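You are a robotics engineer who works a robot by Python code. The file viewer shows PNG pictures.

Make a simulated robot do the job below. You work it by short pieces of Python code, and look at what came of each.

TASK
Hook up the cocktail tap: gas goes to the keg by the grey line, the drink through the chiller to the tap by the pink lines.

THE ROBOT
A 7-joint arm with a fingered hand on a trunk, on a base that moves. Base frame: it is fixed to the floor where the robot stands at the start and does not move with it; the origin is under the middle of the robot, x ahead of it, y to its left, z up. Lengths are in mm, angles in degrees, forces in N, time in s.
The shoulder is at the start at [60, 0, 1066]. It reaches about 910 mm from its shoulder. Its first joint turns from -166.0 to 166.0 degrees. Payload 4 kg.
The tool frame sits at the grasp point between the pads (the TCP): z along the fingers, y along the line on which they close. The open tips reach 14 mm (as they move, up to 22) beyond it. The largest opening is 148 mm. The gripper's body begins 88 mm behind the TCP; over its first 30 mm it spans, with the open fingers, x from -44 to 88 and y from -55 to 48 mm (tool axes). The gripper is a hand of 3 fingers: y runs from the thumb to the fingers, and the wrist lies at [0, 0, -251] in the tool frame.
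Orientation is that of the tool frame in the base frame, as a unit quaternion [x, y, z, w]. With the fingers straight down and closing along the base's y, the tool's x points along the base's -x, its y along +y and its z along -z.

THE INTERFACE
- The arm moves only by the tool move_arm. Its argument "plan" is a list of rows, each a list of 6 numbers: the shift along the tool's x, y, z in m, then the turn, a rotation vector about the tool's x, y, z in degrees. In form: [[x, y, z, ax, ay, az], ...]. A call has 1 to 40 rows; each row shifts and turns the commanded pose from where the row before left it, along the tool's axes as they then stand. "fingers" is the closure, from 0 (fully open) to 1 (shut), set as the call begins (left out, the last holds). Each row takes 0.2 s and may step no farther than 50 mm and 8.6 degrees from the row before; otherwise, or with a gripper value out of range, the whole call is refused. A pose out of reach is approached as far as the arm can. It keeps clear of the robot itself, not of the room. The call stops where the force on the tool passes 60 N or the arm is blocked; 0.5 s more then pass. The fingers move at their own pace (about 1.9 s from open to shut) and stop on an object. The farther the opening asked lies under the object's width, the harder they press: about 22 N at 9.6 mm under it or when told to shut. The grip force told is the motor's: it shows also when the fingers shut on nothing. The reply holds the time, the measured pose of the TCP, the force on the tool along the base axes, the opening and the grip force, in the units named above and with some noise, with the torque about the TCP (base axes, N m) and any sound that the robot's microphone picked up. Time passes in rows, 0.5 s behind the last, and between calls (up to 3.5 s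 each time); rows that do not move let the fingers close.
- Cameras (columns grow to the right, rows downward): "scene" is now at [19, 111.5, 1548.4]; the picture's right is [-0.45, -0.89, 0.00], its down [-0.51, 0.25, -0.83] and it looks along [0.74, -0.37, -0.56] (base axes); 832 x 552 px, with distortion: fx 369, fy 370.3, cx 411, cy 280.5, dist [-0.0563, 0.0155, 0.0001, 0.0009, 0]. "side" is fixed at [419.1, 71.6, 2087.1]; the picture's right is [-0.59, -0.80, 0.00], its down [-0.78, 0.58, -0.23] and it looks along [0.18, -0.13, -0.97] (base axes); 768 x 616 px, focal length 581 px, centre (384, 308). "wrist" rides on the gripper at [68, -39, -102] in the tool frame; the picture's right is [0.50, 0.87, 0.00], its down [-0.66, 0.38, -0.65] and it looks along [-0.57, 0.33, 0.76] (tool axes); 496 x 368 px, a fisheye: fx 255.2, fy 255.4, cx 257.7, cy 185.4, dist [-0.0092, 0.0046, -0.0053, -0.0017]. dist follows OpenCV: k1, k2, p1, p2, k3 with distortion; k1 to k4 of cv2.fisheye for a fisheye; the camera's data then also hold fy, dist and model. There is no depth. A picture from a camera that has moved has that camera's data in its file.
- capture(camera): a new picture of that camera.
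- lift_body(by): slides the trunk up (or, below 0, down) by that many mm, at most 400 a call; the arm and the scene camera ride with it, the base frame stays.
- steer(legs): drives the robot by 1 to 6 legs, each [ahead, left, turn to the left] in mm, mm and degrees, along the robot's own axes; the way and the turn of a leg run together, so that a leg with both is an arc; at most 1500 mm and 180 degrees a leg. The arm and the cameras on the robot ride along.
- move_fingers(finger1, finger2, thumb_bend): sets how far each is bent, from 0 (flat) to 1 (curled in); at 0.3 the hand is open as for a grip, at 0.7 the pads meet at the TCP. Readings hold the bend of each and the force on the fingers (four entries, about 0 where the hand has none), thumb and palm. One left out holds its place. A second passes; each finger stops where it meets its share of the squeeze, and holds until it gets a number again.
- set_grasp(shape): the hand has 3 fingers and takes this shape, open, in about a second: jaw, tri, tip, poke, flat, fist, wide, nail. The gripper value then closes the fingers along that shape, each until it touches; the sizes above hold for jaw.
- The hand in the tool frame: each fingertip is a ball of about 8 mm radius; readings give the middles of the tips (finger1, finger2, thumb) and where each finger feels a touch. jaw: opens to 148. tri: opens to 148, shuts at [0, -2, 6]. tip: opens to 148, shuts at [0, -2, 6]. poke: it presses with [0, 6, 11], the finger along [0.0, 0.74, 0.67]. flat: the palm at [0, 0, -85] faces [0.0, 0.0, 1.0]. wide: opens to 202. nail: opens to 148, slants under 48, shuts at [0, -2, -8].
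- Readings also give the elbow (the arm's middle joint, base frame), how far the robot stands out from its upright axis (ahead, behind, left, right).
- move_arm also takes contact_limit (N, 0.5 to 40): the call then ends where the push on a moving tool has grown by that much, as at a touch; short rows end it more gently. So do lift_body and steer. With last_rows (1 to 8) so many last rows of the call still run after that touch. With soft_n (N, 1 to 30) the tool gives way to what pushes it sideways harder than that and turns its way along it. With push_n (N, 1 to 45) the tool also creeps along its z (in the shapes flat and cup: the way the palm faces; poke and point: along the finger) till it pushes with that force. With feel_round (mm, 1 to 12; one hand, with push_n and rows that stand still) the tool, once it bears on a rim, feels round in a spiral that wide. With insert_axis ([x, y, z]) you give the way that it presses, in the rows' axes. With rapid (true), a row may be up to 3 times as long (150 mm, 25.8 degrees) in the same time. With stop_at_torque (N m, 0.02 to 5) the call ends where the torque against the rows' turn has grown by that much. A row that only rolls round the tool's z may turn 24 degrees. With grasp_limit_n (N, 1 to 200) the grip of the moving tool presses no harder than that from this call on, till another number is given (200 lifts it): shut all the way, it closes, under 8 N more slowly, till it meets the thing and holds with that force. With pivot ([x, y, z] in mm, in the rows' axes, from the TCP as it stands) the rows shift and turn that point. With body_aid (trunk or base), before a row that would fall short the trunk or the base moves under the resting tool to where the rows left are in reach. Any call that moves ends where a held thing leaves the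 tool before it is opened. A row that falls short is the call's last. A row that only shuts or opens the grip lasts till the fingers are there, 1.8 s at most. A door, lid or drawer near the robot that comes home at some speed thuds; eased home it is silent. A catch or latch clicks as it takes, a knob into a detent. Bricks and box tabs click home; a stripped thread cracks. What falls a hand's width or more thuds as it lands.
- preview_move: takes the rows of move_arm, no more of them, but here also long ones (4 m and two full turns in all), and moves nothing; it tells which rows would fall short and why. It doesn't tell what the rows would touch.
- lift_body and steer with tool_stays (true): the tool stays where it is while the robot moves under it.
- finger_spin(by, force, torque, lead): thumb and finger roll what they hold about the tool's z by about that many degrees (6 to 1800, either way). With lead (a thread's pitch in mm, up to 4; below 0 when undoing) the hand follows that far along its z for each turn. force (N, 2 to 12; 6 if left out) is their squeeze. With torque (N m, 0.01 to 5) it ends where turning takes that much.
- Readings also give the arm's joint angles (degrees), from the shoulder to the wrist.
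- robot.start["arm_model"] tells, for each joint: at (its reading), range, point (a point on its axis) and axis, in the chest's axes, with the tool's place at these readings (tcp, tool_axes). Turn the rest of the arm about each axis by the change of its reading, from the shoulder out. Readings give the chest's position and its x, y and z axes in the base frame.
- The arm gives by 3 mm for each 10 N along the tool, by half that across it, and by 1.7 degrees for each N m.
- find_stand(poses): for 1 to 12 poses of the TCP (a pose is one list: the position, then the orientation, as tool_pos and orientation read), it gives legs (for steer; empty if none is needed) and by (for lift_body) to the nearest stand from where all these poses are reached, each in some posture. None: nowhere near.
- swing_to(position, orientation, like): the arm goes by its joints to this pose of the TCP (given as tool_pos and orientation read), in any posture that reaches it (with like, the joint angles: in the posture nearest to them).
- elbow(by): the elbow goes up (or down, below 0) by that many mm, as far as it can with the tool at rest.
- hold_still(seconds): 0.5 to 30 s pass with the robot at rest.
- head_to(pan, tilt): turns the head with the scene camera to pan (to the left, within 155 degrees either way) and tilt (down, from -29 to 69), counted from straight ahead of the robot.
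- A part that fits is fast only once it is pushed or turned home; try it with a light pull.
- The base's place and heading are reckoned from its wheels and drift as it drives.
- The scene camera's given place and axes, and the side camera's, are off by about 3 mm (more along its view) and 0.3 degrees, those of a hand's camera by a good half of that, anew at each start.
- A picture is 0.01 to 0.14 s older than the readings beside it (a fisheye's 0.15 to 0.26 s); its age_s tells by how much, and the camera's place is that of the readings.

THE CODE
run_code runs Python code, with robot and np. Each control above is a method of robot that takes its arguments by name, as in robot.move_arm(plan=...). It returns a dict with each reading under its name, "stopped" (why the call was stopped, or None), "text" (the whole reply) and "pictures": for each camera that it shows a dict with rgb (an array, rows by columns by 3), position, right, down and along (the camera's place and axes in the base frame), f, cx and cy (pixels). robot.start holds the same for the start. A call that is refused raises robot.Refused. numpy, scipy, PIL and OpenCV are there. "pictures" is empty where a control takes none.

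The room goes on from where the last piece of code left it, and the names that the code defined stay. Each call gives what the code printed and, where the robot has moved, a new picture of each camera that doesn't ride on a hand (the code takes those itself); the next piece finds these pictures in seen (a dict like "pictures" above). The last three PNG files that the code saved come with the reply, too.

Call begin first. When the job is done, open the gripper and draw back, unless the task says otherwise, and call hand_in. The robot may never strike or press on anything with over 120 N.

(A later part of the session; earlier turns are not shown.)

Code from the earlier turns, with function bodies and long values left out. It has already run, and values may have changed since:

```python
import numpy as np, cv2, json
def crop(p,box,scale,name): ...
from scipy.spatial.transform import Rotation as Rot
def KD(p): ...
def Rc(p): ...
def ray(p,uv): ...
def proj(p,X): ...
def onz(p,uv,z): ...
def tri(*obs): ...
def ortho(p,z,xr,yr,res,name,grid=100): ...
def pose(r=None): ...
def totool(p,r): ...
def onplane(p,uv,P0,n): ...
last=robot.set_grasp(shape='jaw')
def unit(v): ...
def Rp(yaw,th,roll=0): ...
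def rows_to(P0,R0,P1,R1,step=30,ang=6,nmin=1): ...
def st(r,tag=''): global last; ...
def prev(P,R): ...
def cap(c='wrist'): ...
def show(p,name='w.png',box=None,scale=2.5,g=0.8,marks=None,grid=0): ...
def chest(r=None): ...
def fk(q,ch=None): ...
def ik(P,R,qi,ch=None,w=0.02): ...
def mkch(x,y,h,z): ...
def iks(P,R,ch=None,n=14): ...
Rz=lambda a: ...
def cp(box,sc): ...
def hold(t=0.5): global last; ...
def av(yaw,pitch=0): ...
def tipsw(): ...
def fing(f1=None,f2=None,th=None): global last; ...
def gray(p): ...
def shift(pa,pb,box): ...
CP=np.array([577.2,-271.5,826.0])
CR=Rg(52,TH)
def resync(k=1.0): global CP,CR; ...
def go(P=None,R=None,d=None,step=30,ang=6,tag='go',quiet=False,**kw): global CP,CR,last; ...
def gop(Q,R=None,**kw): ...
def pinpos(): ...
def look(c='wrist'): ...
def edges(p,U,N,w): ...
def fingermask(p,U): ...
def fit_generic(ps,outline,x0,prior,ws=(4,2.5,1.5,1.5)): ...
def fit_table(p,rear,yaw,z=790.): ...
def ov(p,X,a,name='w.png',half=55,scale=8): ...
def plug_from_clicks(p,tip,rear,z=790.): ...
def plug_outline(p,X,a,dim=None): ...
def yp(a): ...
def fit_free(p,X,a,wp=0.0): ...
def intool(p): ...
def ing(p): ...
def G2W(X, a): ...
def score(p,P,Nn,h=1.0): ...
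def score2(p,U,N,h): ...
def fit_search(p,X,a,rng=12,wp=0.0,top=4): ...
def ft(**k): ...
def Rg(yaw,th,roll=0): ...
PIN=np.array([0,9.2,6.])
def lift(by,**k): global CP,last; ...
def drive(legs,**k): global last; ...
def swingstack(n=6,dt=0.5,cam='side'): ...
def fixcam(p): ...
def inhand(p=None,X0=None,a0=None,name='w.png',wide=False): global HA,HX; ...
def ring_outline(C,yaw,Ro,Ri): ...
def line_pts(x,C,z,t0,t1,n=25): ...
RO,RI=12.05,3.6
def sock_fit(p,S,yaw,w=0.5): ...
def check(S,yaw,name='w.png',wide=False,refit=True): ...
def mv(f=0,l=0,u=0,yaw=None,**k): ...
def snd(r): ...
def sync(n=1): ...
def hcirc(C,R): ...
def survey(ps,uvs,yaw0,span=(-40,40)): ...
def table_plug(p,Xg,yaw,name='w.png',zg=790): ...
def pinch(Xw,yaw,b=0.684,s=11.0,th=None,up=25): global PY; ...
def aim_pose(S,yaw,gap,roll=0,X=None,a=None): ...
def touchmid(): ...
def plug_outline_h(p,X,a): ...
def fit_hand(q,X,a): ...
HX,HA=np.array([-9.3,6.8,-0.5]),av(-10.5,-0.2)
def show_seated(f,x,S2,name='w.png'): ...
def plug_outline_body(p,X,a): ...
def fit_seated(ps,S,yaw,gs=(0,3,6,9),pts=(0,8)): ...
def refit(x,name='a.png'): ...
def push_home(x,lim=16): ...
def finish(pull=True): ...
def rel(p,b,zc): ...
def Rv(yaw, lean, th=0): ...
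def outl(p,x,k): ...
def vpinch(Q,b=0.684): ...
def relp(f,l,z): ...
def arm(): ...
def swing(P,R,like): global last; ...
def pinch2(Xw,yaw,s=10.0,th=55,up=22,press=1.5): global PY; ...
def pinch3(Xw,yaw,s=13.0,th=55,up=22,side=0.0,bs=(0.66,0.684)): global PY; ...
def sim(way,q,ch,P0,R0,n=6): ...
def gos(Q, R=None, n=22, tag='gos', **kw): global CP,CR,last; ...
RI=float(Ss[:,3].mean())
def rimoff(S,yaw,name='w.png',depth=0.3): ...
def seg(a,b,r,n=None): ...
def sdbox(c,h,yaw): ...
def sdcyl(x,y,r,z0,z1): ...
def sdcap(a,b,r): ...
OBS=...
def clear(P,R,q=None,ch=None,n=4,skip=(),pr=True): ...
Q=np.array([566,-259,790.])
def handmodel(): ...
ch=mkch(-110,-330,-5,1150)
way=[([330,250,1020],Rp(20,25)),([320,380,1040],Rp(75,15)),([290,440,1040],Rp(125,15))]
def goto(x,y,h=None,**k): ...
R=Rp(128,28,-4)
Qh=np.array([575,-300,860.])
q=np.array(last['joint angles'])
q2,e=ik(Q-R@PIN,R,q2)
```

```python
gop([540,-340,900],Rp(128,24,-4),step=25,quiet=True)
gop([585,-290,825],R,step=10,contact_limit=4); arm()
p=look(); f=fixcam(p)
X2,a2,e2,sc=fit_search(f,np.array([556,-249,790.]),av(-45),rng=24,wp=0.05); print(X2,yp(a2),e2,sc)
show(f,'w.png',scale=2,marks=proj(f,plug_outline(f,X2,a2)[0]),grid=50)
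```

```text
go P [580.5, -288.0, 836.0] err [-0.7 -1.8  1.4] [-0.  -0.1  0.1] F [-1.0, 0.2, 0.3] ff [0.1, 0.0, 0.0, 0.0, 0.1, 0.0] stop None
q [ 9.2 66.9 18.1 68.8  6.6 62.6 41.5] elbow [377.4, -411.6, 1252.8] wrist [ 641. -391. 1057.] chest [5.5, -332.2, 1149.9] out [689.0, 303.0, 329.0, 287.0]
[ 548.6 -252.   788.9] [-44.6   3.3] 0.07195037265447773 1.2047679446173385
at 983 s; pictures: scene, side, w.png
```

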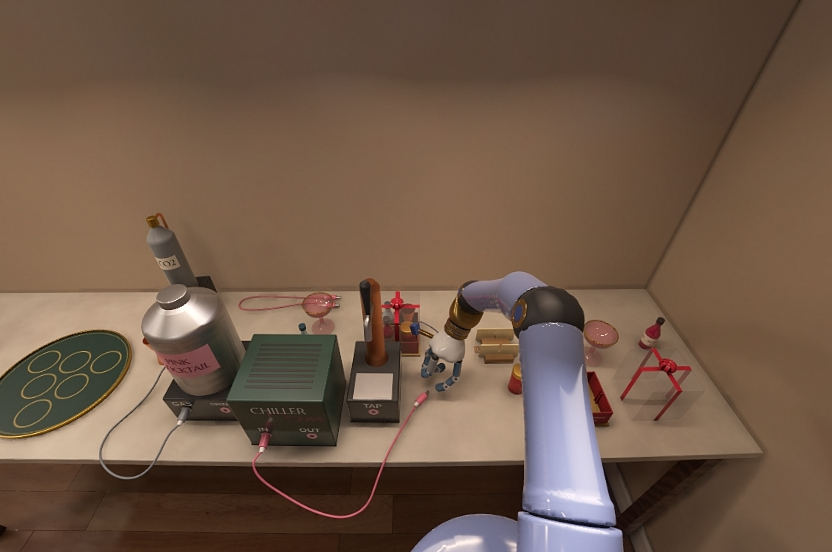

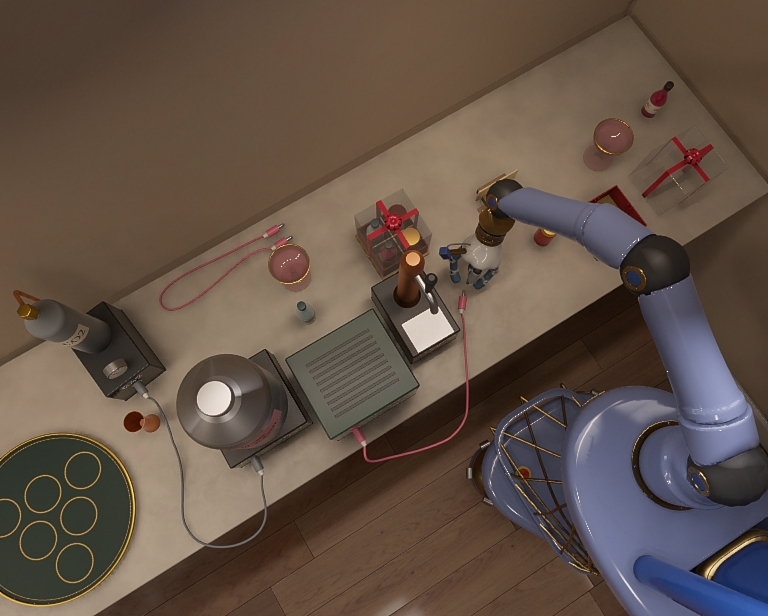

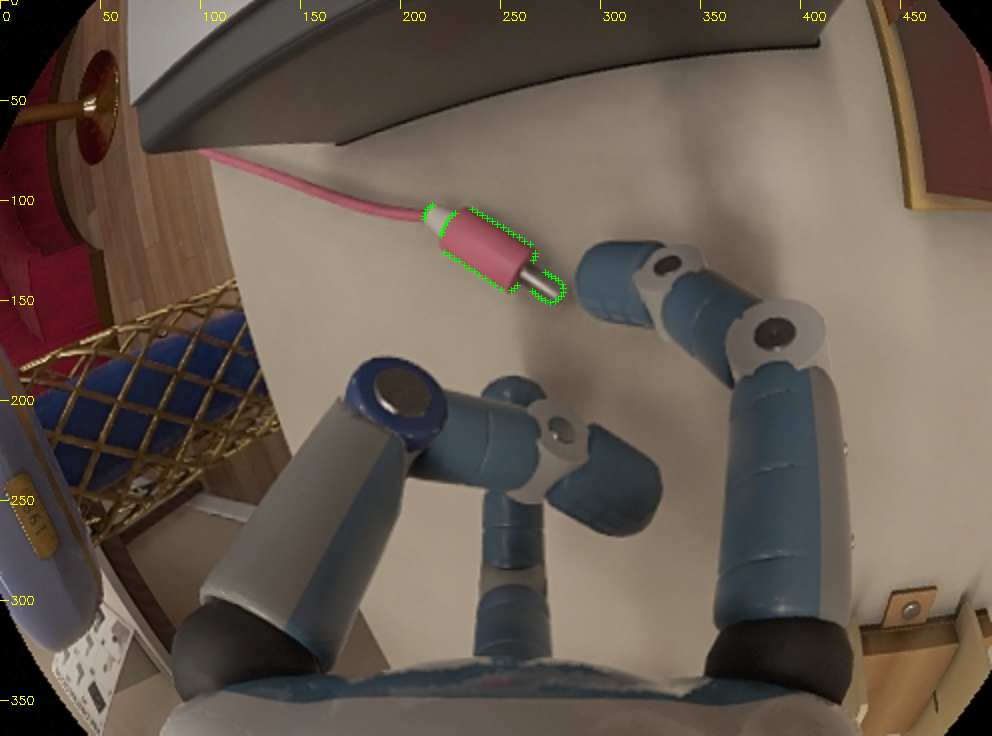

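```python
def rpinch(Xw,yaw,R,s=15,b=(0.66,0.676),up=22):
    Q=Xw+s*av(yaw)
    gop(Q+[0,0,up],R,step=6,quiet=True,contact_limit=3)
    gop(Q+[0,0,9],step=3,quiet=True,contact_limit=3)
    fing(0.628,0.628,None)
    r=gop(Q+[0,0,-7],step=0.8,contact_limit=1.5); print(last.get('touch'),pinpos())
    for i in range(4):
        hold()
        if max(last['finger forces'][:2])<0.4: break
        go(d=[0,0,0.5],quiet=True)
    for b_ in b: fing(b_,b_,None); print(last.get('touch'))
def putdown(dz=20):
    r=go(d=[0,0,-dz],step=1.0,contact_limit=1.2); print(pinpos())
    go(d=[0,0,0.7],quiet=True)
    fing(0.642,0.642,None); fing(0.61,0.61,None)
rpinch(np.array([548.8,-252.2,789.5]),-44.6,Rp(133,28,0))
go(d=[0,0,8],step=3)
p=look(); show(p,'w.png',box=(170,70,350,230),scale=4)
```

```text
fing [0.62, 0.62, 1.0] [[19.5, 12.7, 6.0], [-19.4, 11.4, 5.6], [0.6, 27.8, -38.0]] ff [0.1, 0.0, 0.0, 0.0, 0.0, 0.1] grip 0.1 F [0.0, -0.1, -0.1]
go P [555.5, -259.7, 799.8] err [-0.4 -0.8  7.7] [-0.3 -0.3 -0.1] F [0.4, 0.1, 2.3] ff [2.1, 0.4, 0.0, 0.1, 0.0, 0.0] stop stopped in row 13: the force on the tool changed by as much as was asked; the commanded pose now lies on the row's line, as far along as the tool got
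[[16.8, 13.7, 14.8], [-15.2, 14.8, 15.0], None] [ 559.2 -263.6  790.2]
fing [0.66, 0.65, 1.0] [[13.8, 6.9, 6.2], [-14.6, 6.8, 6.9], [0.6, 27.8, -38.0]] ff [6.6, 7.1, 0.0, 0.0, 0.1, 0.1] grip 6.8 F [-0.3, -0.5, 0.8]
[[8.7, 8.3, 7.9], [-9.0, 8.0, 7.5], None]
fing [0.67, 0.63, 1.0] [[12.8, 7.3, 5.6], [-16.1, 8.9, 8.2], [0.6, 27.8, -38.0]] ff [7.8, 9.2, 0.0, 0.1, 0.1, 0.1] grip 8.4 F [-0.9, -0.5, 2.8]
[[6.3, 7.6, 6.8], [-11.8, 8.6, 10.2], None]
go P [556.0, -260.3, 808.1] err [ 0.5 -0.6 -0.7] [0. 0. 0.] F [0.0, 0.8, -1.2] ff [3.5, 3.7, 0.1, 0.1, 0.0, 0.0] stop None
at 999 s; pictures: scene, side, w.png
```

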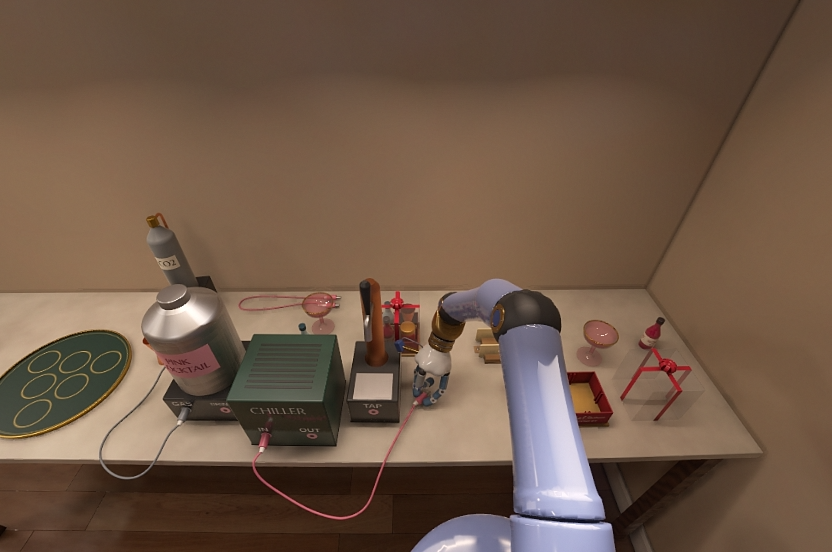

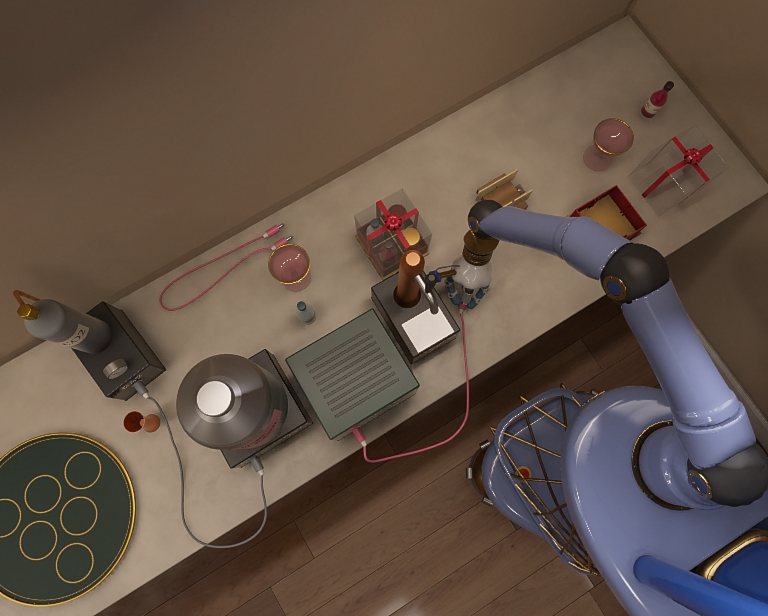

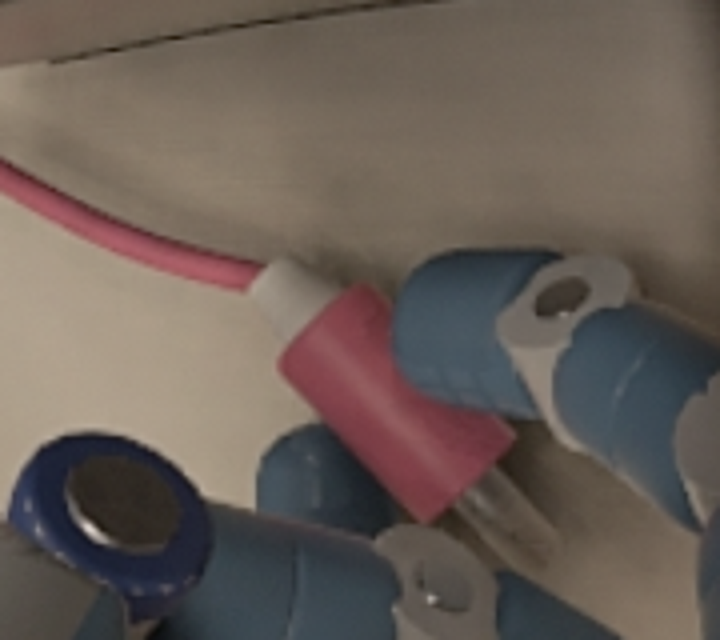

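```python
gop([562,-348,797],Rp(135,28,0),step=8,contact_limit=3); print(last['finger forces'])
putdown(12)
go(d=[15,-15,40],step=6)
p=look(); f=fixcam(p)
X2,a2,e2,sc=fit_search(f,np.array([552,-337,790.]),av(-48),rng=24,wp=0.05); print(X2,yp(a2),e2,sc)
show(f,'w.png',scale=1.6,marks=proj(f,plug_outline(f,X2,a2)[0]),grid=50)
```

```text
go P [557.9, -345.2, 807.7] err [-0.3 -1.   1.1] [-0.2  0.3 -0.1] F [-0.5, 0.1, 0.0] ff [3.6, 3.6, 0.1, 0.0, 0.0, 0.0] stop None
[3.6, 3.6, 0.1, 0.0, 0.0, 0.0]
go P [559.2, -345.2, 801.3] err [ 1.  -1.   6.7] [-0.2  0.3 -0.1] F [-0.6, -0.1, 0.3] ff [1.8, 1.9, 0.0, 0.1, 0.0, 0.1] stop stopped in row 7: the force on the tool changed by as much as was asked; the commanded pose now lies on the row's line, as far along as the tool got
[ 562.9 -349.   791.7]
fing [0.64, 0.64, 1.0] [[16.9, 9.4, 6.6], [-16.4, 9.1, 6.7], [0.6, 27.8, -38.0]] ff [0.0, 0.0, 0.0, 0.0, 0.1, 0.1] grip 0.0 F [-0.4, 0.8, 1.0]
fing [0.61, 0.61, 1.0] [[21.0, 11.7, 5.8], [-21.0, 12.1, 6.1], [0.6, 27.8, -38.0]] ff [0.0, 0.1, 0.0, 0.0, 0.0, 0.0] grip 0.1 F [-0.5, -0.7, -1.1]
go P [574.4, -361.2, 841.3] err [ 0.2 -1.  -0.7] [0. 0. 0.] F [-0.5, 0.6, 0.2] ff [0.0, 0.1, 0.1, 0.0, 0.1, 0.1] stop None
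[ 550.4 -338.5  789.9] [-40.    1.7] 0.011414028056370316 0.8448356898720149
at 1011 s; pictures: scene, side, w.png
```

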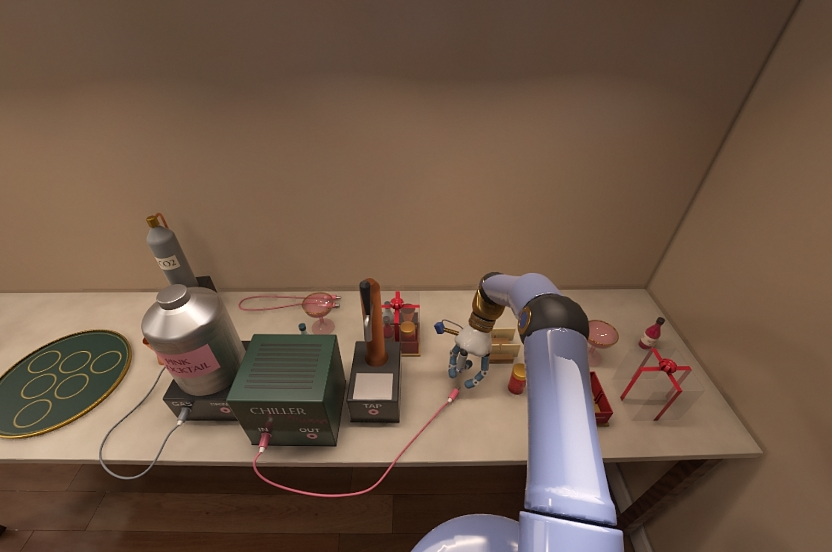

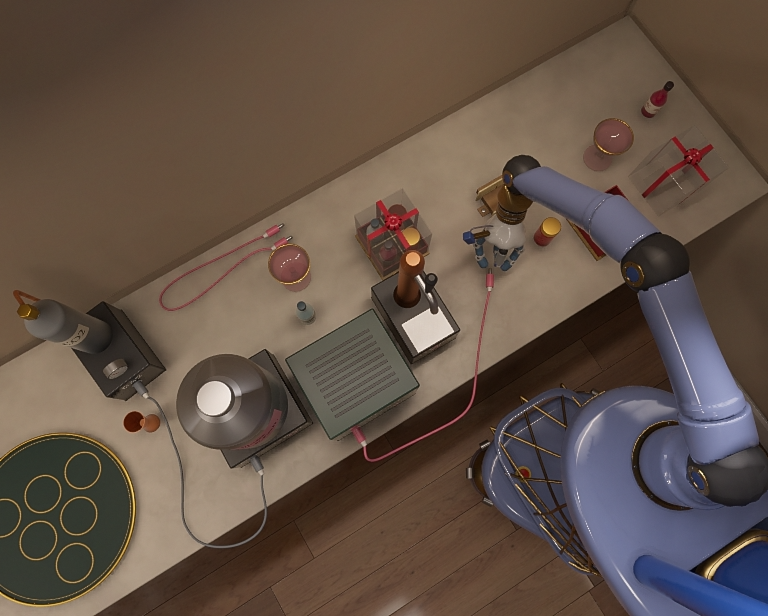

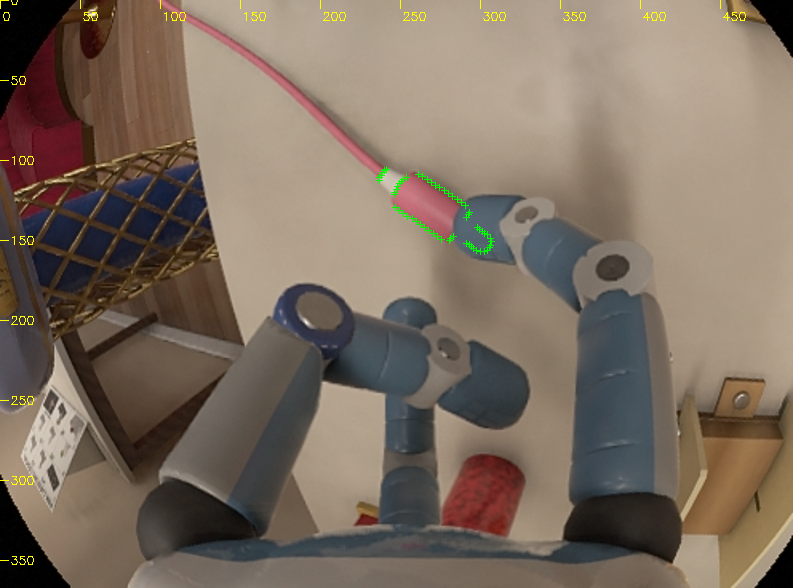

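```python
XF,YF=np.array([550.4,-338.5,790.]),-40.
def sim(way,q,ch,P0,R0,n=6,cl=True):
    for Q_,R_ in way:
        P_=np.array(Q_,float)-R_@PIN; worst=(1e9,)
        for t in np.linspace(0,1,n+1)[1:]:
            Rt=R0@Rot.from_rotvec(t*Rot.from_matrix(R0.T@R_).as_rotvec()).as_matrix(); Pt=P0+t*(P_-P0)
            q,e=ik(Pt,Rt,q,ch)
            if cl:
                c_=clear(Pt,Rt,q,ch,pr=False)
                if c_<worst[0]: worst=(c_,Pt,Rt,q)
        pts=fk(q,ch)[2]; print(np.round(Q_),q.round(),round(e,1),'el',pts[3].round(),'wr',pts[5].round(),'d',np.linalg.norm(pts[5]-pts[1]).round(),end='' if cl else '\n')
        if cl: clear(*worst[1:],ch,n=3)
        P0,R0=P_,R_
    return q,P0,R0
way=[([520,-380,930],Rp(150,12)),([500,-380,930],Rp(205,12)),([500,-380,930],Rp(265,12)),([510,-370,920],Rp(320,20)),([545,-345,860],Rp(320,55))]
q=np.array(last['joint angles']); q1,P1,R1=sim(way,q,chest(),CP,CR)
for bx,by in [(6,-332),(-100,-400)]:
    ch=mkch(bx,by,-6,1150); q2,_,_=sim([(XF+13*av(YF),Rp(-40,55))],q1,ch,*fk(q1,ch)[:2])
SD=np.array([550,212,831.])
for bx,by,cz in [(-100,-100,1150),(-100,-180,1150),(-50,-150,1150),(-100,-100,1050)]:
    ch=mkch(bx,by,-6,cz); print(bx,by,cz)
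    for roll,th in [(-20,50),(0,56)]:
        R=Rp(-5.7,th,roll); Qd=SD-24*av(-5.7); q3,e=ik(Qd-R@PIN,R,np.array([-40,50,0,100,-130,30,-10.]),ch); print('  ',q3.round(),round(e,1),end=''); clear(Qd-R@PIN,R,q3,ch)
```

```text
[ 520 -380  930] [12. 41. 15. 95. -6. 56. 28.] 0.0 el [ 302. -406. 1383.] wr [ 558. -402. 1183.] d 498.0   f2-shaker 53, thumb-cards 79, palm-shaker 80
[ 500 -380  930] [ 14.  39.  23. 101. -23.  56. -10.] 0.0 el [ 294. -406. 1391.] wr [ 540. -361. 1183.] d 477.0   f2-shaker 104, cam-spout 135, thumb-shaker 136
[ 500 -380  930] [ 19.  36.  32. 110. -42.  48. -52.] 0.0 el [ 277. -415. 1403.] wr [ 504. -336. 1183.] d 440.0   f2-shaker 112, neck-handle 142, fore-handle 150
[ 510 -370  920] [ 19.  33.  33. 122. -69.  33. -78.] 0.0 el [ 263. -409. 1416.] wr [ 449. -319. 1164.] d 385.0   f2-shaker 128, neck-handle 131, fore-handle 139
[ 545 -345  860] [  -5.   55.   23.  125. -120.   69.  -15.] 0.0 el [ 359. -327. 1318.] wr [ 388. -213. 1015.] d 372.0   f2-tapbase 63, palm-tapbase 65, thumb-counter 80
[ 560. -347.  790.] [  -7.   67.   20.  116. -125.   70.  -12.] 0.0 el [ 388. -321. 1252.] wr [ 403. -215.  945.] d 414.0   thumb-counter 10, palm-counter 36, palm-tapbase 41
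[ 560. -347.  790.] [ -12.   73.   23.   88. -114.   64.  -32.] 0.0 el [ 288. -355. 1215.] wr [ 403. -215.  945.] d 525.0   thumb-counter 10, palm-counter 36, palm-tapbase 41
-100 -100 1150
   [-44.  71.  13.  73. -91.  56. -73.] 0.0   f2-kegbase 12, f1-kegbase 12, f1-chiller 24, cam-chiller 24
   [ -50.   65.   -0.   89. -111.   42.  -29.] 0.0   f2-kegbase 12, f1-kegbase 12, cam-chiller 15, f1-chiller 17
-100 -180 1150
   [-48.  83.  22.  48. -89.  65. -87.] 0.0   f2-kegbase 12, f1-kegbase 12, f1-chiller 24, cam-chiller 24
   [ -50.   72.    9.   71. -100.   48.  -47.] 0.0   f2-kegbase 12, f1-kegbase 12, cam-chiller 15, f1-chiller 17
-50 -150 1150
   [-50.  72.  17.  71. -89.  63. -72.] 0.0   f2-kegbase 12, f1-kegbase 12, f1-chiller 24, cam-chiller 24
   [ -54.   66.    5.   88. -105.   49.  -33.] 0.0   f2-kegbase 12, f1-kegbase 12, cam-chiller 15, f1-chiller 17
-100 -100 1050
   [-42.  58.  16.  79. -87.  59. -80.] 0.0   f2-kegbase 12, f1-kegbase 12, f1-chiller 24, cam-chiller 24
   [ -48.   52.    2.   95. -104.   41.  -41.] 0.0   f2-kegbase 12, f1-kegbase 12, cam-chiller 15, f1-chiller 17
at 1011 s; pictures: none, as the robot has not moved
```

```python
go(d=[-20,0,60],step=20,quiet=True)
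for Q_,R_ in way:
    r=gop(Q_,R_,step=25,ang=7,quiet=True)
    if r['stopped']: break
arm()
gop(XF-16*av(YF)-12*av(YF+90)+[0,0,25],Rp(YF,55),step=10,contact_limit=4)
p=look(); f=fixcam(p)
X2,a2,e2,sc=fit_search(f,XF,av(YF),rng=14,wp=0.05); print(X2,yp(a2),e2,sc)
ov(f,X2,a2,'a.png',half=70,scale=6)
```

```text
q [  -8.7   53.1   19.4  124.5 -119.6   65.6  -13.1] elbow [353.8, -310.8, 1325.4] wrist [ 389. -215. 1015.] chest [4.6, -331.4, 1148.5] out [564.0, 302.0, 329.0, 287.0]
go P [531.9, -338.0, 826.9] err [ 1.2 -0.4  0.9] [0.3 0.  0.2] F [-0.7, 0.4, -0.7] ff [0.0, 0.1, 0.1, 0.1, 0.0, 0.1] stop None
[ 552.4 -337.6  786.6] [-41.6   2.1] 0.09339234493164478 1.40403750688712
at 1024 s; pictures: scene, side, a.png
```

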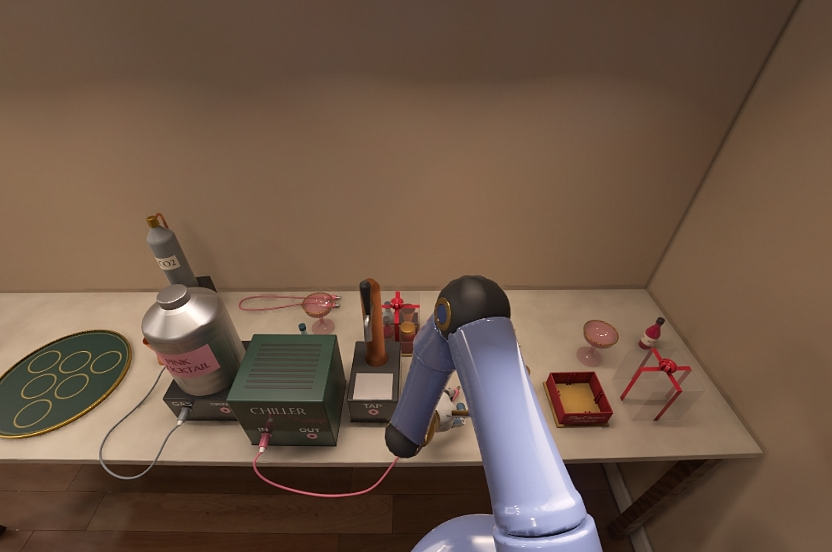

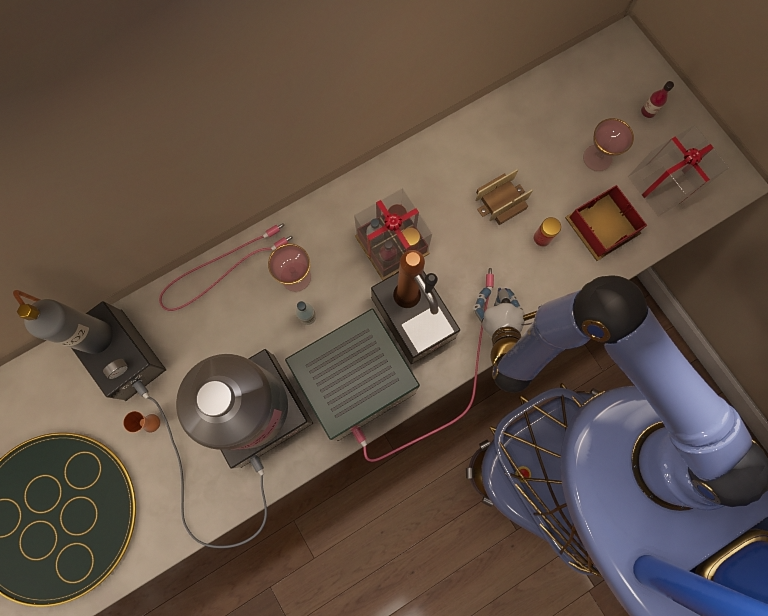

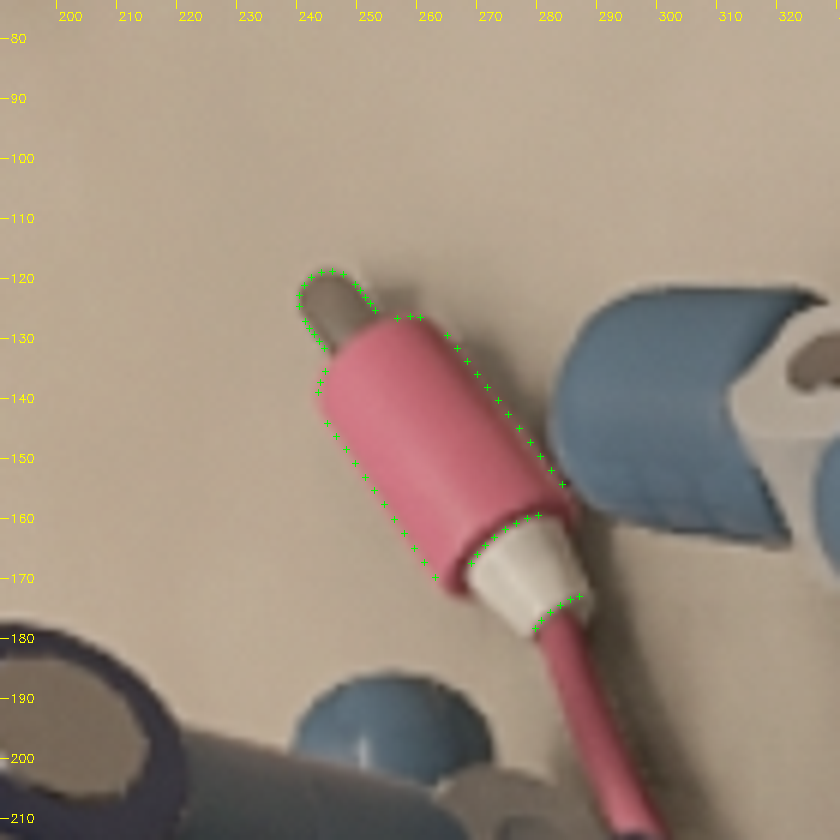

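```python
X,y,e=fit_table(f,X2,yp(a2)[0],789.0); print(X,y,e)
pinch3(X,y,s=13,bs=(0.66,))
```

```text
[ 550.2 -337.8  789. ] -40.32319054985496 0.24749067061505303
fing [0.63, 0.63, 1.0] [[17.6, 9.7, 5.9], [-18.0, 10.4, 6.2], [0.6, 27.8, -38.0]] ff [0.1, 0.0, 0.0, 0.0, 0.0, 0.1] grip 0.1 F [-0.1, -0.3, 1.2]
go P [560.2, -346.1, 801.3] err [-0.2  0.3  7.3] [ 0.3 -0.2  0.5] F [-0.8, -0.1, 3.8] ff [2.9, 1.2, 0.0, 0.0, 0.1, 0.1] stop stopped in row 15: the force on the tool changed by as much as was asked; the commanded pose now lies on the row's line, as far along as the tool got
[[21.2, 17.0, 10.9], [-20.9, 17.6, 11.6], None] [ 560.  -345.8  790.3]
[ 560.  -345.8  790.7]
fing [0.65, 0.66, 0.99] [[14.7, 5.9, 6.8], [-14.1, 6.3, 6.4], [-0.1, 27.8, -37.7]] ff [6.6, 6.4, 0.0, 0.0, 0.0, 0.0] grip 6.6 F [0.4, -0.5, 0.1]
[[9.8, 7.3, 6.4], [-8.4, 7.4, 6.4], None]
go P [559.7, -347.0, 815.1] err [-0.5 -0.9 -0.6] [ 0.1  0.2 -0.1] F [0.0, 0.2, -0.1] ff [6.6, 6.6, 0.0, 0.0, 0.0, 0.0] stop None
tips [[14.7, 5.9, 6.8], [-14.1, 6.3, 6.4]] tip distance 28.805555019822126
t 1037.3 in hand: rear [-9.2  0.4  0.4] yaw,pitch [-2.4  3. ] tip [33.7 -1.3  2.6] res 0.045 score 1.35 ff [6.6, 6.6]
at 1037 s; pictures: scene, side, w.png
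```

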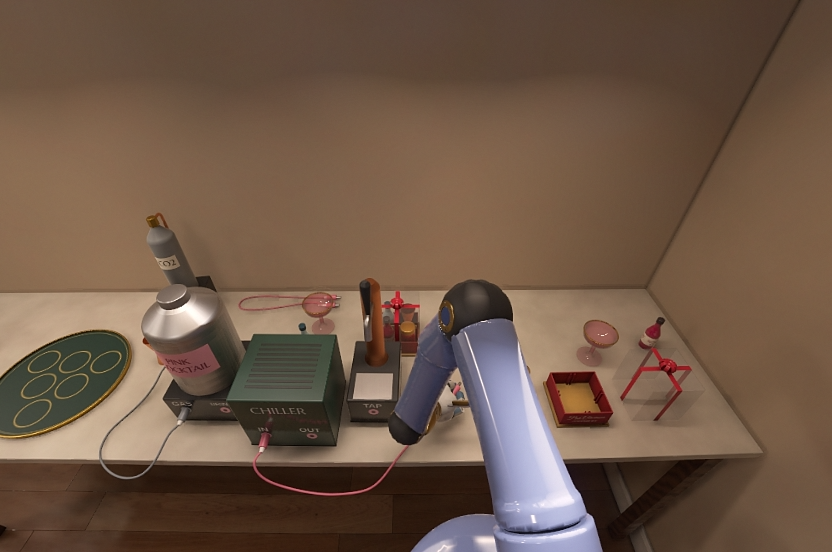

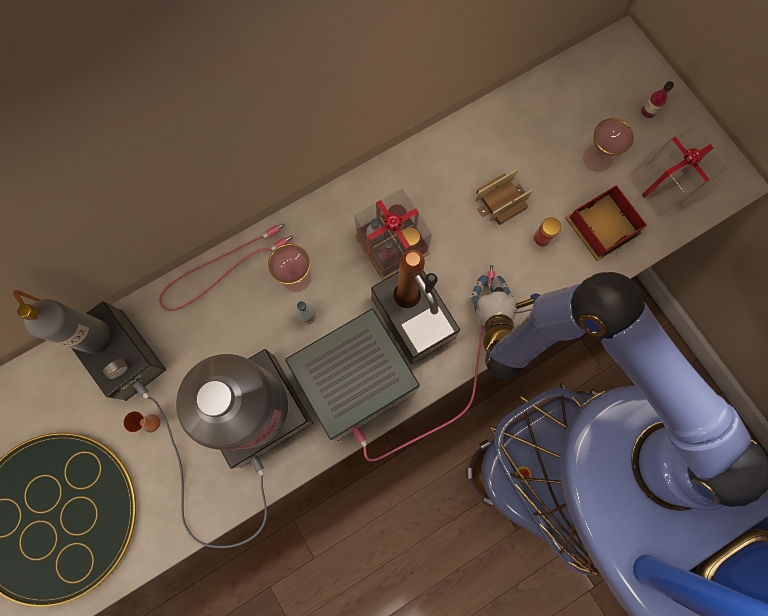

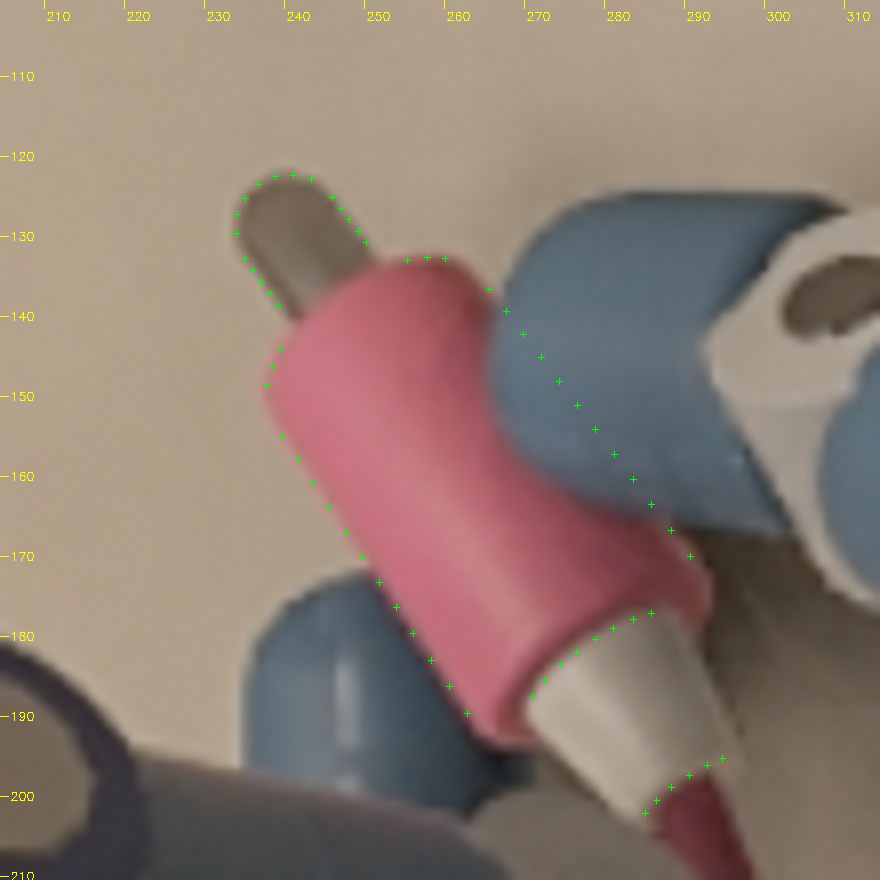

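```python
R=Rp(-36,62); Q1=np.array([550,-345,915.]); q=np.array(last['joint angles'])
q1,P1,_=sim([(Q1,R)],q,chest(),CP,CR)
w=1e9
for t in np.linspace(0,1,11):
    d=t*np.array([-131,192,0]); ch=mkch(5+d[0],-331+d[1],-6.2,1149); w=min(w,clear(P1+d,R,q1,ch,pr=False))
print('drive clearance',w)
SD=np.array([545,212,831.])
way2=[([380,30,925],Rp(-22,62)),([400,205,900],Rp(-8,58,-10)),(SD-75*av(-5.7)+[0,0,10],Rp(-5,55,-15))]
sim(way2,q1,ch,P1+d,R)
if w>25:
    gos(Q1,R,n=10); goto(-125,-140); arm(); inhand(X0=HX,a0=HA)
```

```text
[ 550. -345.  915.] [ -11.   47.   18.  130. -122.   70.  -12.] 0.0 el [ 332. -303. 1354.] wr [ 370. -214. 1044.] d 346.0   thumb-counter 42, palm-tapbase 45, neck-tapbase 55
drive clearance 40.91496872561897
[380  30 925] [ -28.   49.   29.  126. -112.   78.  -18.] 0.0 el [ 183.  -29. 1346.] wr [ 174.  113. 1054.] d 366.0   f2-chiller 47, thumb-chiller 77, f1-chiller 82
[400 205 900] [ -41.   61.   31.   97. -106.   75.  -48.] 0.0 el [ 178.   45. 1286.] wr [ 193.  259. 1042.] d 492.0   f2-chiller 81, f1-chiller 91, thumb-chiller 108
[470. 219. 841.] [ -40.   73.   28.   77. -107.   67.  -63.] 0.0 el [ 198.   55. 1217.] wr [270. 277. 990.] d 563.0   f1-chiller 44, thumb-counter 64, f1-kegbase 68
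gos P [548.3, -345.5, 925.8] err [-0.9 -1.1 -0.1] [ 0.1  0.2 -0.4] ff [6.5, 6.4] tips [[14.7, 5.9, 6.8], [-14.1, 6.3, 6.4]] stop None
base [-124.7, -139.3, -5.7] tool [415.3, -148.4, 924.8] stop None ff [6.5, 6.5, 0.0, 0.0, 0.0, 0.1]
q [ -10.8   47.1   18.6  129.4 -121.4   70.3  -12.8] elbow [201.0, -109.2, 1352.8] wrist [ 238.  -18. 1044.] chest [-128.5, -137.5, 1150.6] out [566.0, 347.0, 329.0, 300.0]
t 1043.2 in hand: rear [-9.2  0.   0.8] yaw,pitch [-2.3  4. ] tip [33.6 -1.7  3.8] res 0.119 score 1.34 ff [6.5, 6.5]
at 1043 s; pictures: scene, side, w.png
```

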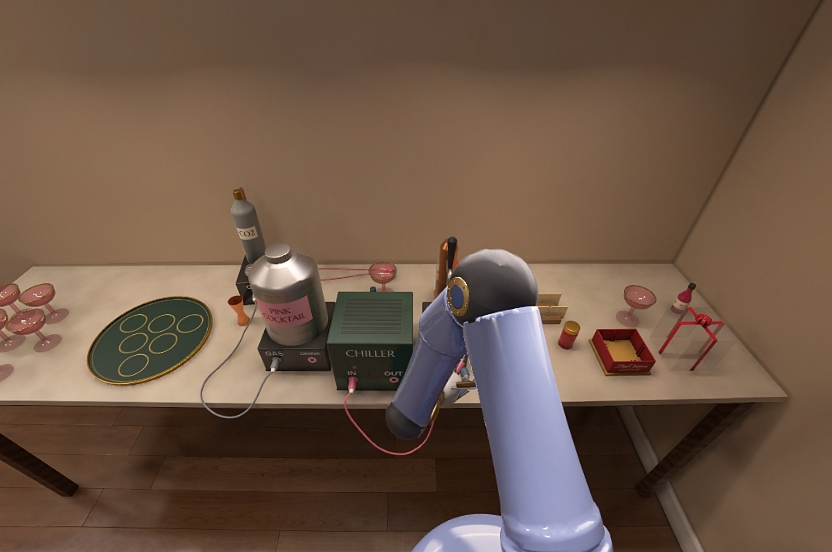

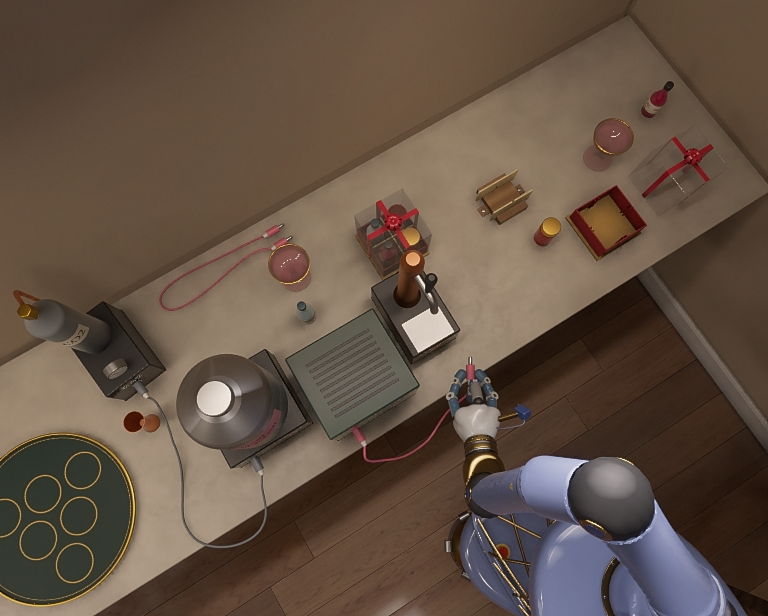

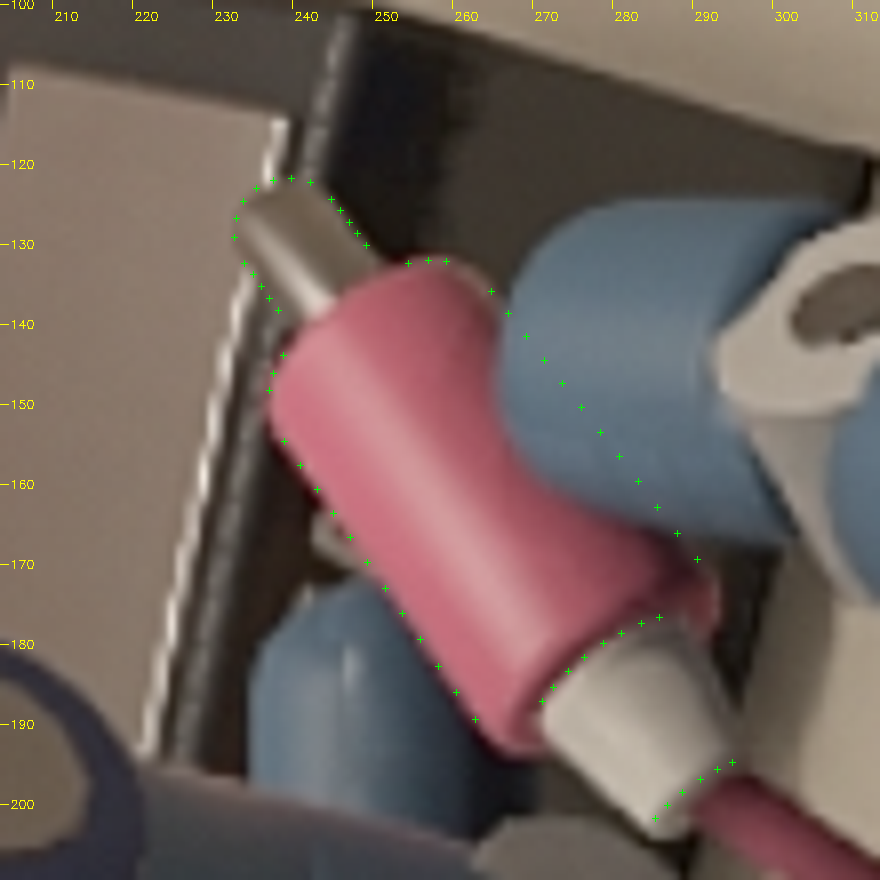

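```python
gos([365,30,935],Rp(-22,62),n=12)
gos([380,215,905],Rp(-8,58,-8),n=12)
S=SD.copy(); SY=-5.7
gos(S-80*av(SY)+[0,0,12],Rp(-4,53,-15),n=10); arm()
p=look(); inhand(p,X0=HX,a0=HA,name=None); f=fixcam(p)
show(f,'w.png',scale=2,marks=proj(f,ring_outline(S,SY,RO,RI)[0]),grid=50)
```

```text
gos P [364.7, 29.2, 946.4] err [ 0.6 -1.2  0.5] [-0.2 -0.3 -0.2] ff [6.5, 6.5] tips [[14.7, 5.9, 6.8], [-14.1, 6.3, 6.4]] stop None
gos P [382.0, 214.2, 915.3] err [ 2.  -2.3 -0.6] [ 0.  -0.1 -0.1] ff [6.5, 6.4] tips [[14.7, 5.9, 6.8], [-14.1, 6.3, 6.4]] stop None
gos P [467.6, 222.2, 853.5] err [ 1.3 -0.5 -0.1] [ 0.  -0.1 -0. ] ff [6.5, 6.4] tips [[14.7, 5.9, 6.8], [-14.1, 6.3, 6.4]] stop None
q [ -38.8   71.7   28.7   78.  -106.4   66.1  -64.8] elbow [198.3, 47.7, 1226.1] wrist [272. 273. 999.] chest [-127.9, -138.4, 1148.1] out [572.0, 347.0, 508.0, 300.0]
t 1051.7 in hand: rear [-9.1 -0.2 -0. ] yaw,pitch [-1.5  6.6] tip [33.6 -1.3  4.9] res 0.113 score 1.36 ff [6.4, 6.5]
at 1052 s; pictures: scene, side, w.png
```

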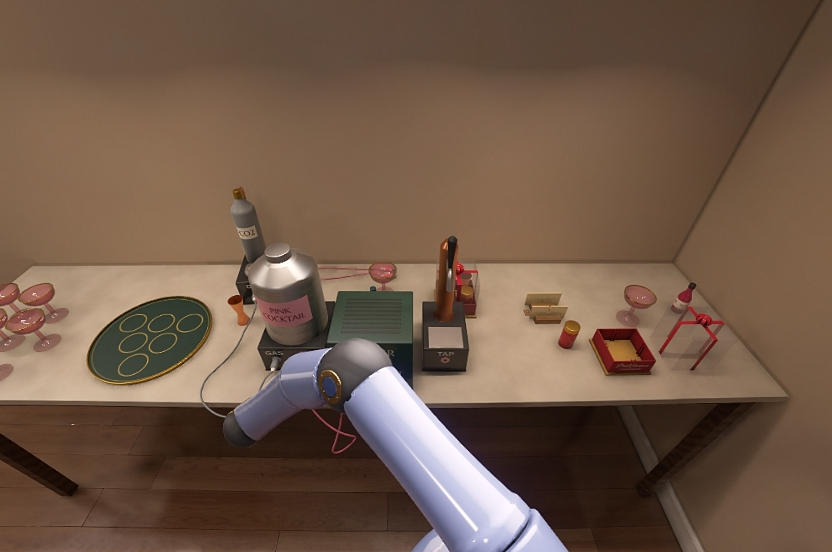

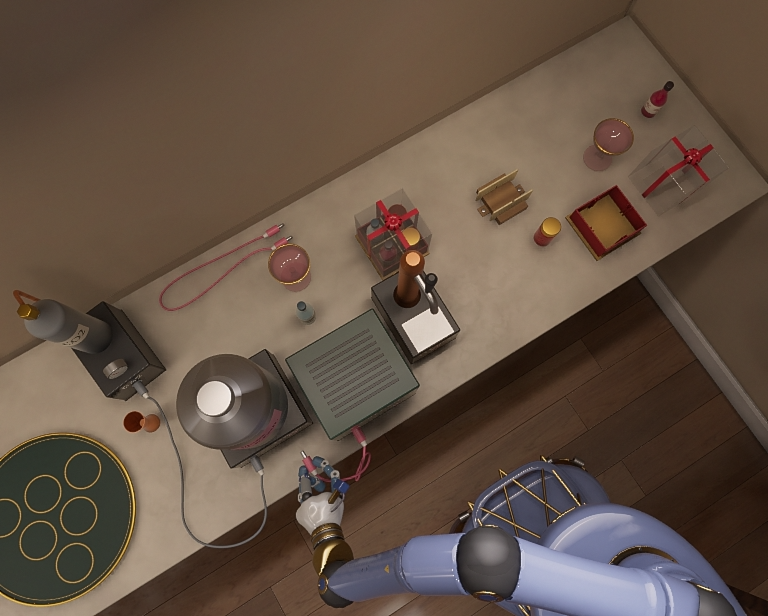

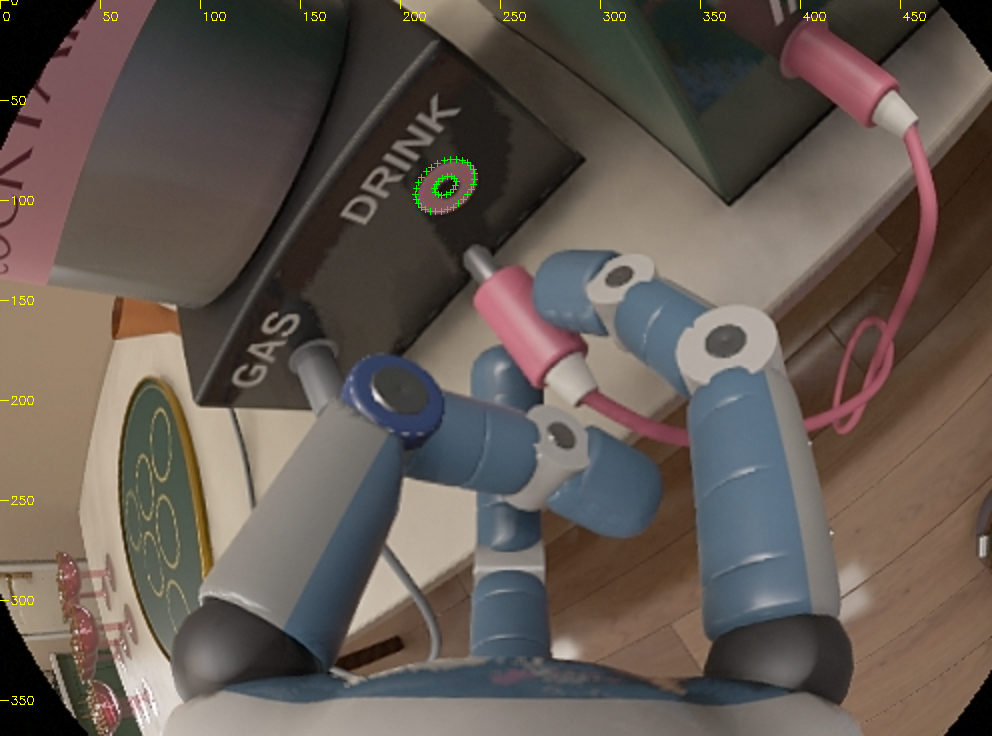

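```python
ps=[f]; Q0=pinpos()
for off in [(0,28,0),(5,0,22)]:
    gop(Q0+Rz(SY)@np.array(off,float),step=10,quiet=True); ps.append(fixcam(look()))
S1,y1=survey(ps,[proj(f_,S) for f_ in ps],SY,span=(-35,35))
Ss=[]
for f_ in ps:
    x,e=fit_generic([f_],lambda p,x:ring_outline(x[:3],y1,RO,RI),S1,lambda x:[],ws=(4,3,2,1.5,1.2)); print(x,round(e,3)); Ss.append(x)
S=0.5*np.mean(Ss,0)+0.5*S1; SY=y1; print(S,SY)
print('chiller corner',onz(ps[0],(365,102),781),'keg corner',onz(ps[0],(292,80),781))
```

```text
ring [545. 212. 831.] [0. 0. 0.] [545.2 212.  829.6  -5.6] 0.26
 edge [-1.1 -5.1] 0.03
 edge [-0.6 -5.2] 0.01
 edge [ 0.1 -5.2] 0.04
[542.9 211.9 831.3] 0.055
[544.6 211.9 830. ] 0.066
[544.6 211.6 831.1] 0.196
[544.6 211.9 830.2] -5.179615979868232
chiller corner [476.8 148.4 781. ] keg corner [540.4 170.6 781. ]
at 1055 s; pictures: scene, side
```

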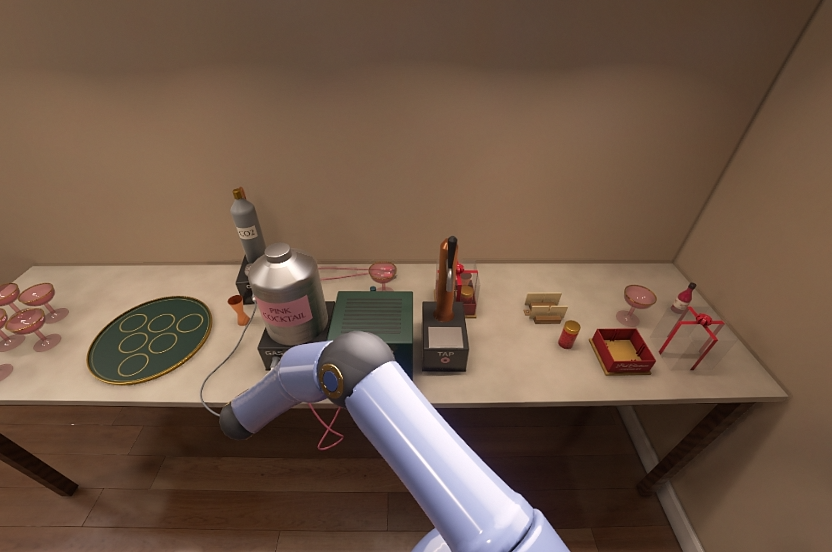

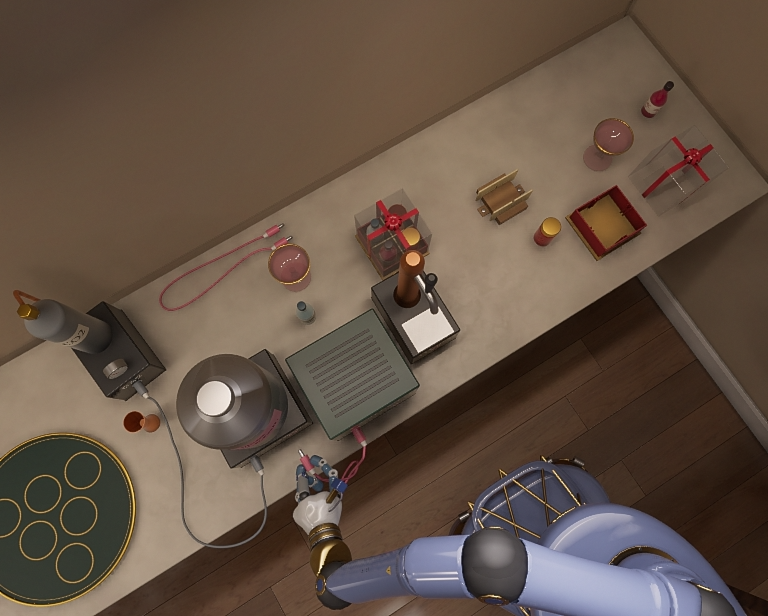

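```python
OBS['chiller']=sdbox((558,39,876),(91,102,95),-5.5); OBS['kegbase']=sdbox((645,255,825),(97,100,45),-5.3)
ROLL=-22
inhand(X0=HX,a0=HA,name=None)
Q,R=aim_pose(S,SY,-14,ROLL); clear(Q-R@PIN,R,n=6)
Q,R=aim_pose(S,SY,25,ROLL); gop(Q,R,step=8,quiet=True)
Q,R=aim_pose(S,SY,4,ROLL); gop(Q,R,step=4,contact_limit=3)
S2,d=check(S,SY)
```

```text
t 1055.5 in hand: rear [-9.4 -0.5  0.4] yaw,pitch [-1.4  7. ] tip [33.2 -1.6  5.7] res 0.05 score 1.47 ff [6.4, 6.4]
   f1-kegbase 14, f2-kegbase 15, f1-chiller 23, cam-chiller 24, thumb-kegbase 26, thumb-keg 41
go P [506.2, 218.6, 838.3] err [-0.1 -1.  -0.2] [ 0.2 -0.1  0. ] F [-0.3, -0.3, 0.2] ff [6.4, 6.3, 0.0, 0.0, 0.1, 0.1] stop None
t 1059.2 in hand: rear [-9.2 -0.3  0.2] yaw,pitch [-2.1  7.6] tip [33.3 -1.9  5.8] res 0.081 score 1.44 ff [6.3, 6.4]
  socket [544.5 211.4 831.1] 1.62 0.18 tip-socket (fwd,left,up) [-3.8  0.4 -0.6] axis [-0.2  0.8] F [0.0, -1.0, -0.6]
at 1059 s; pictures: scene, side, w.png
```

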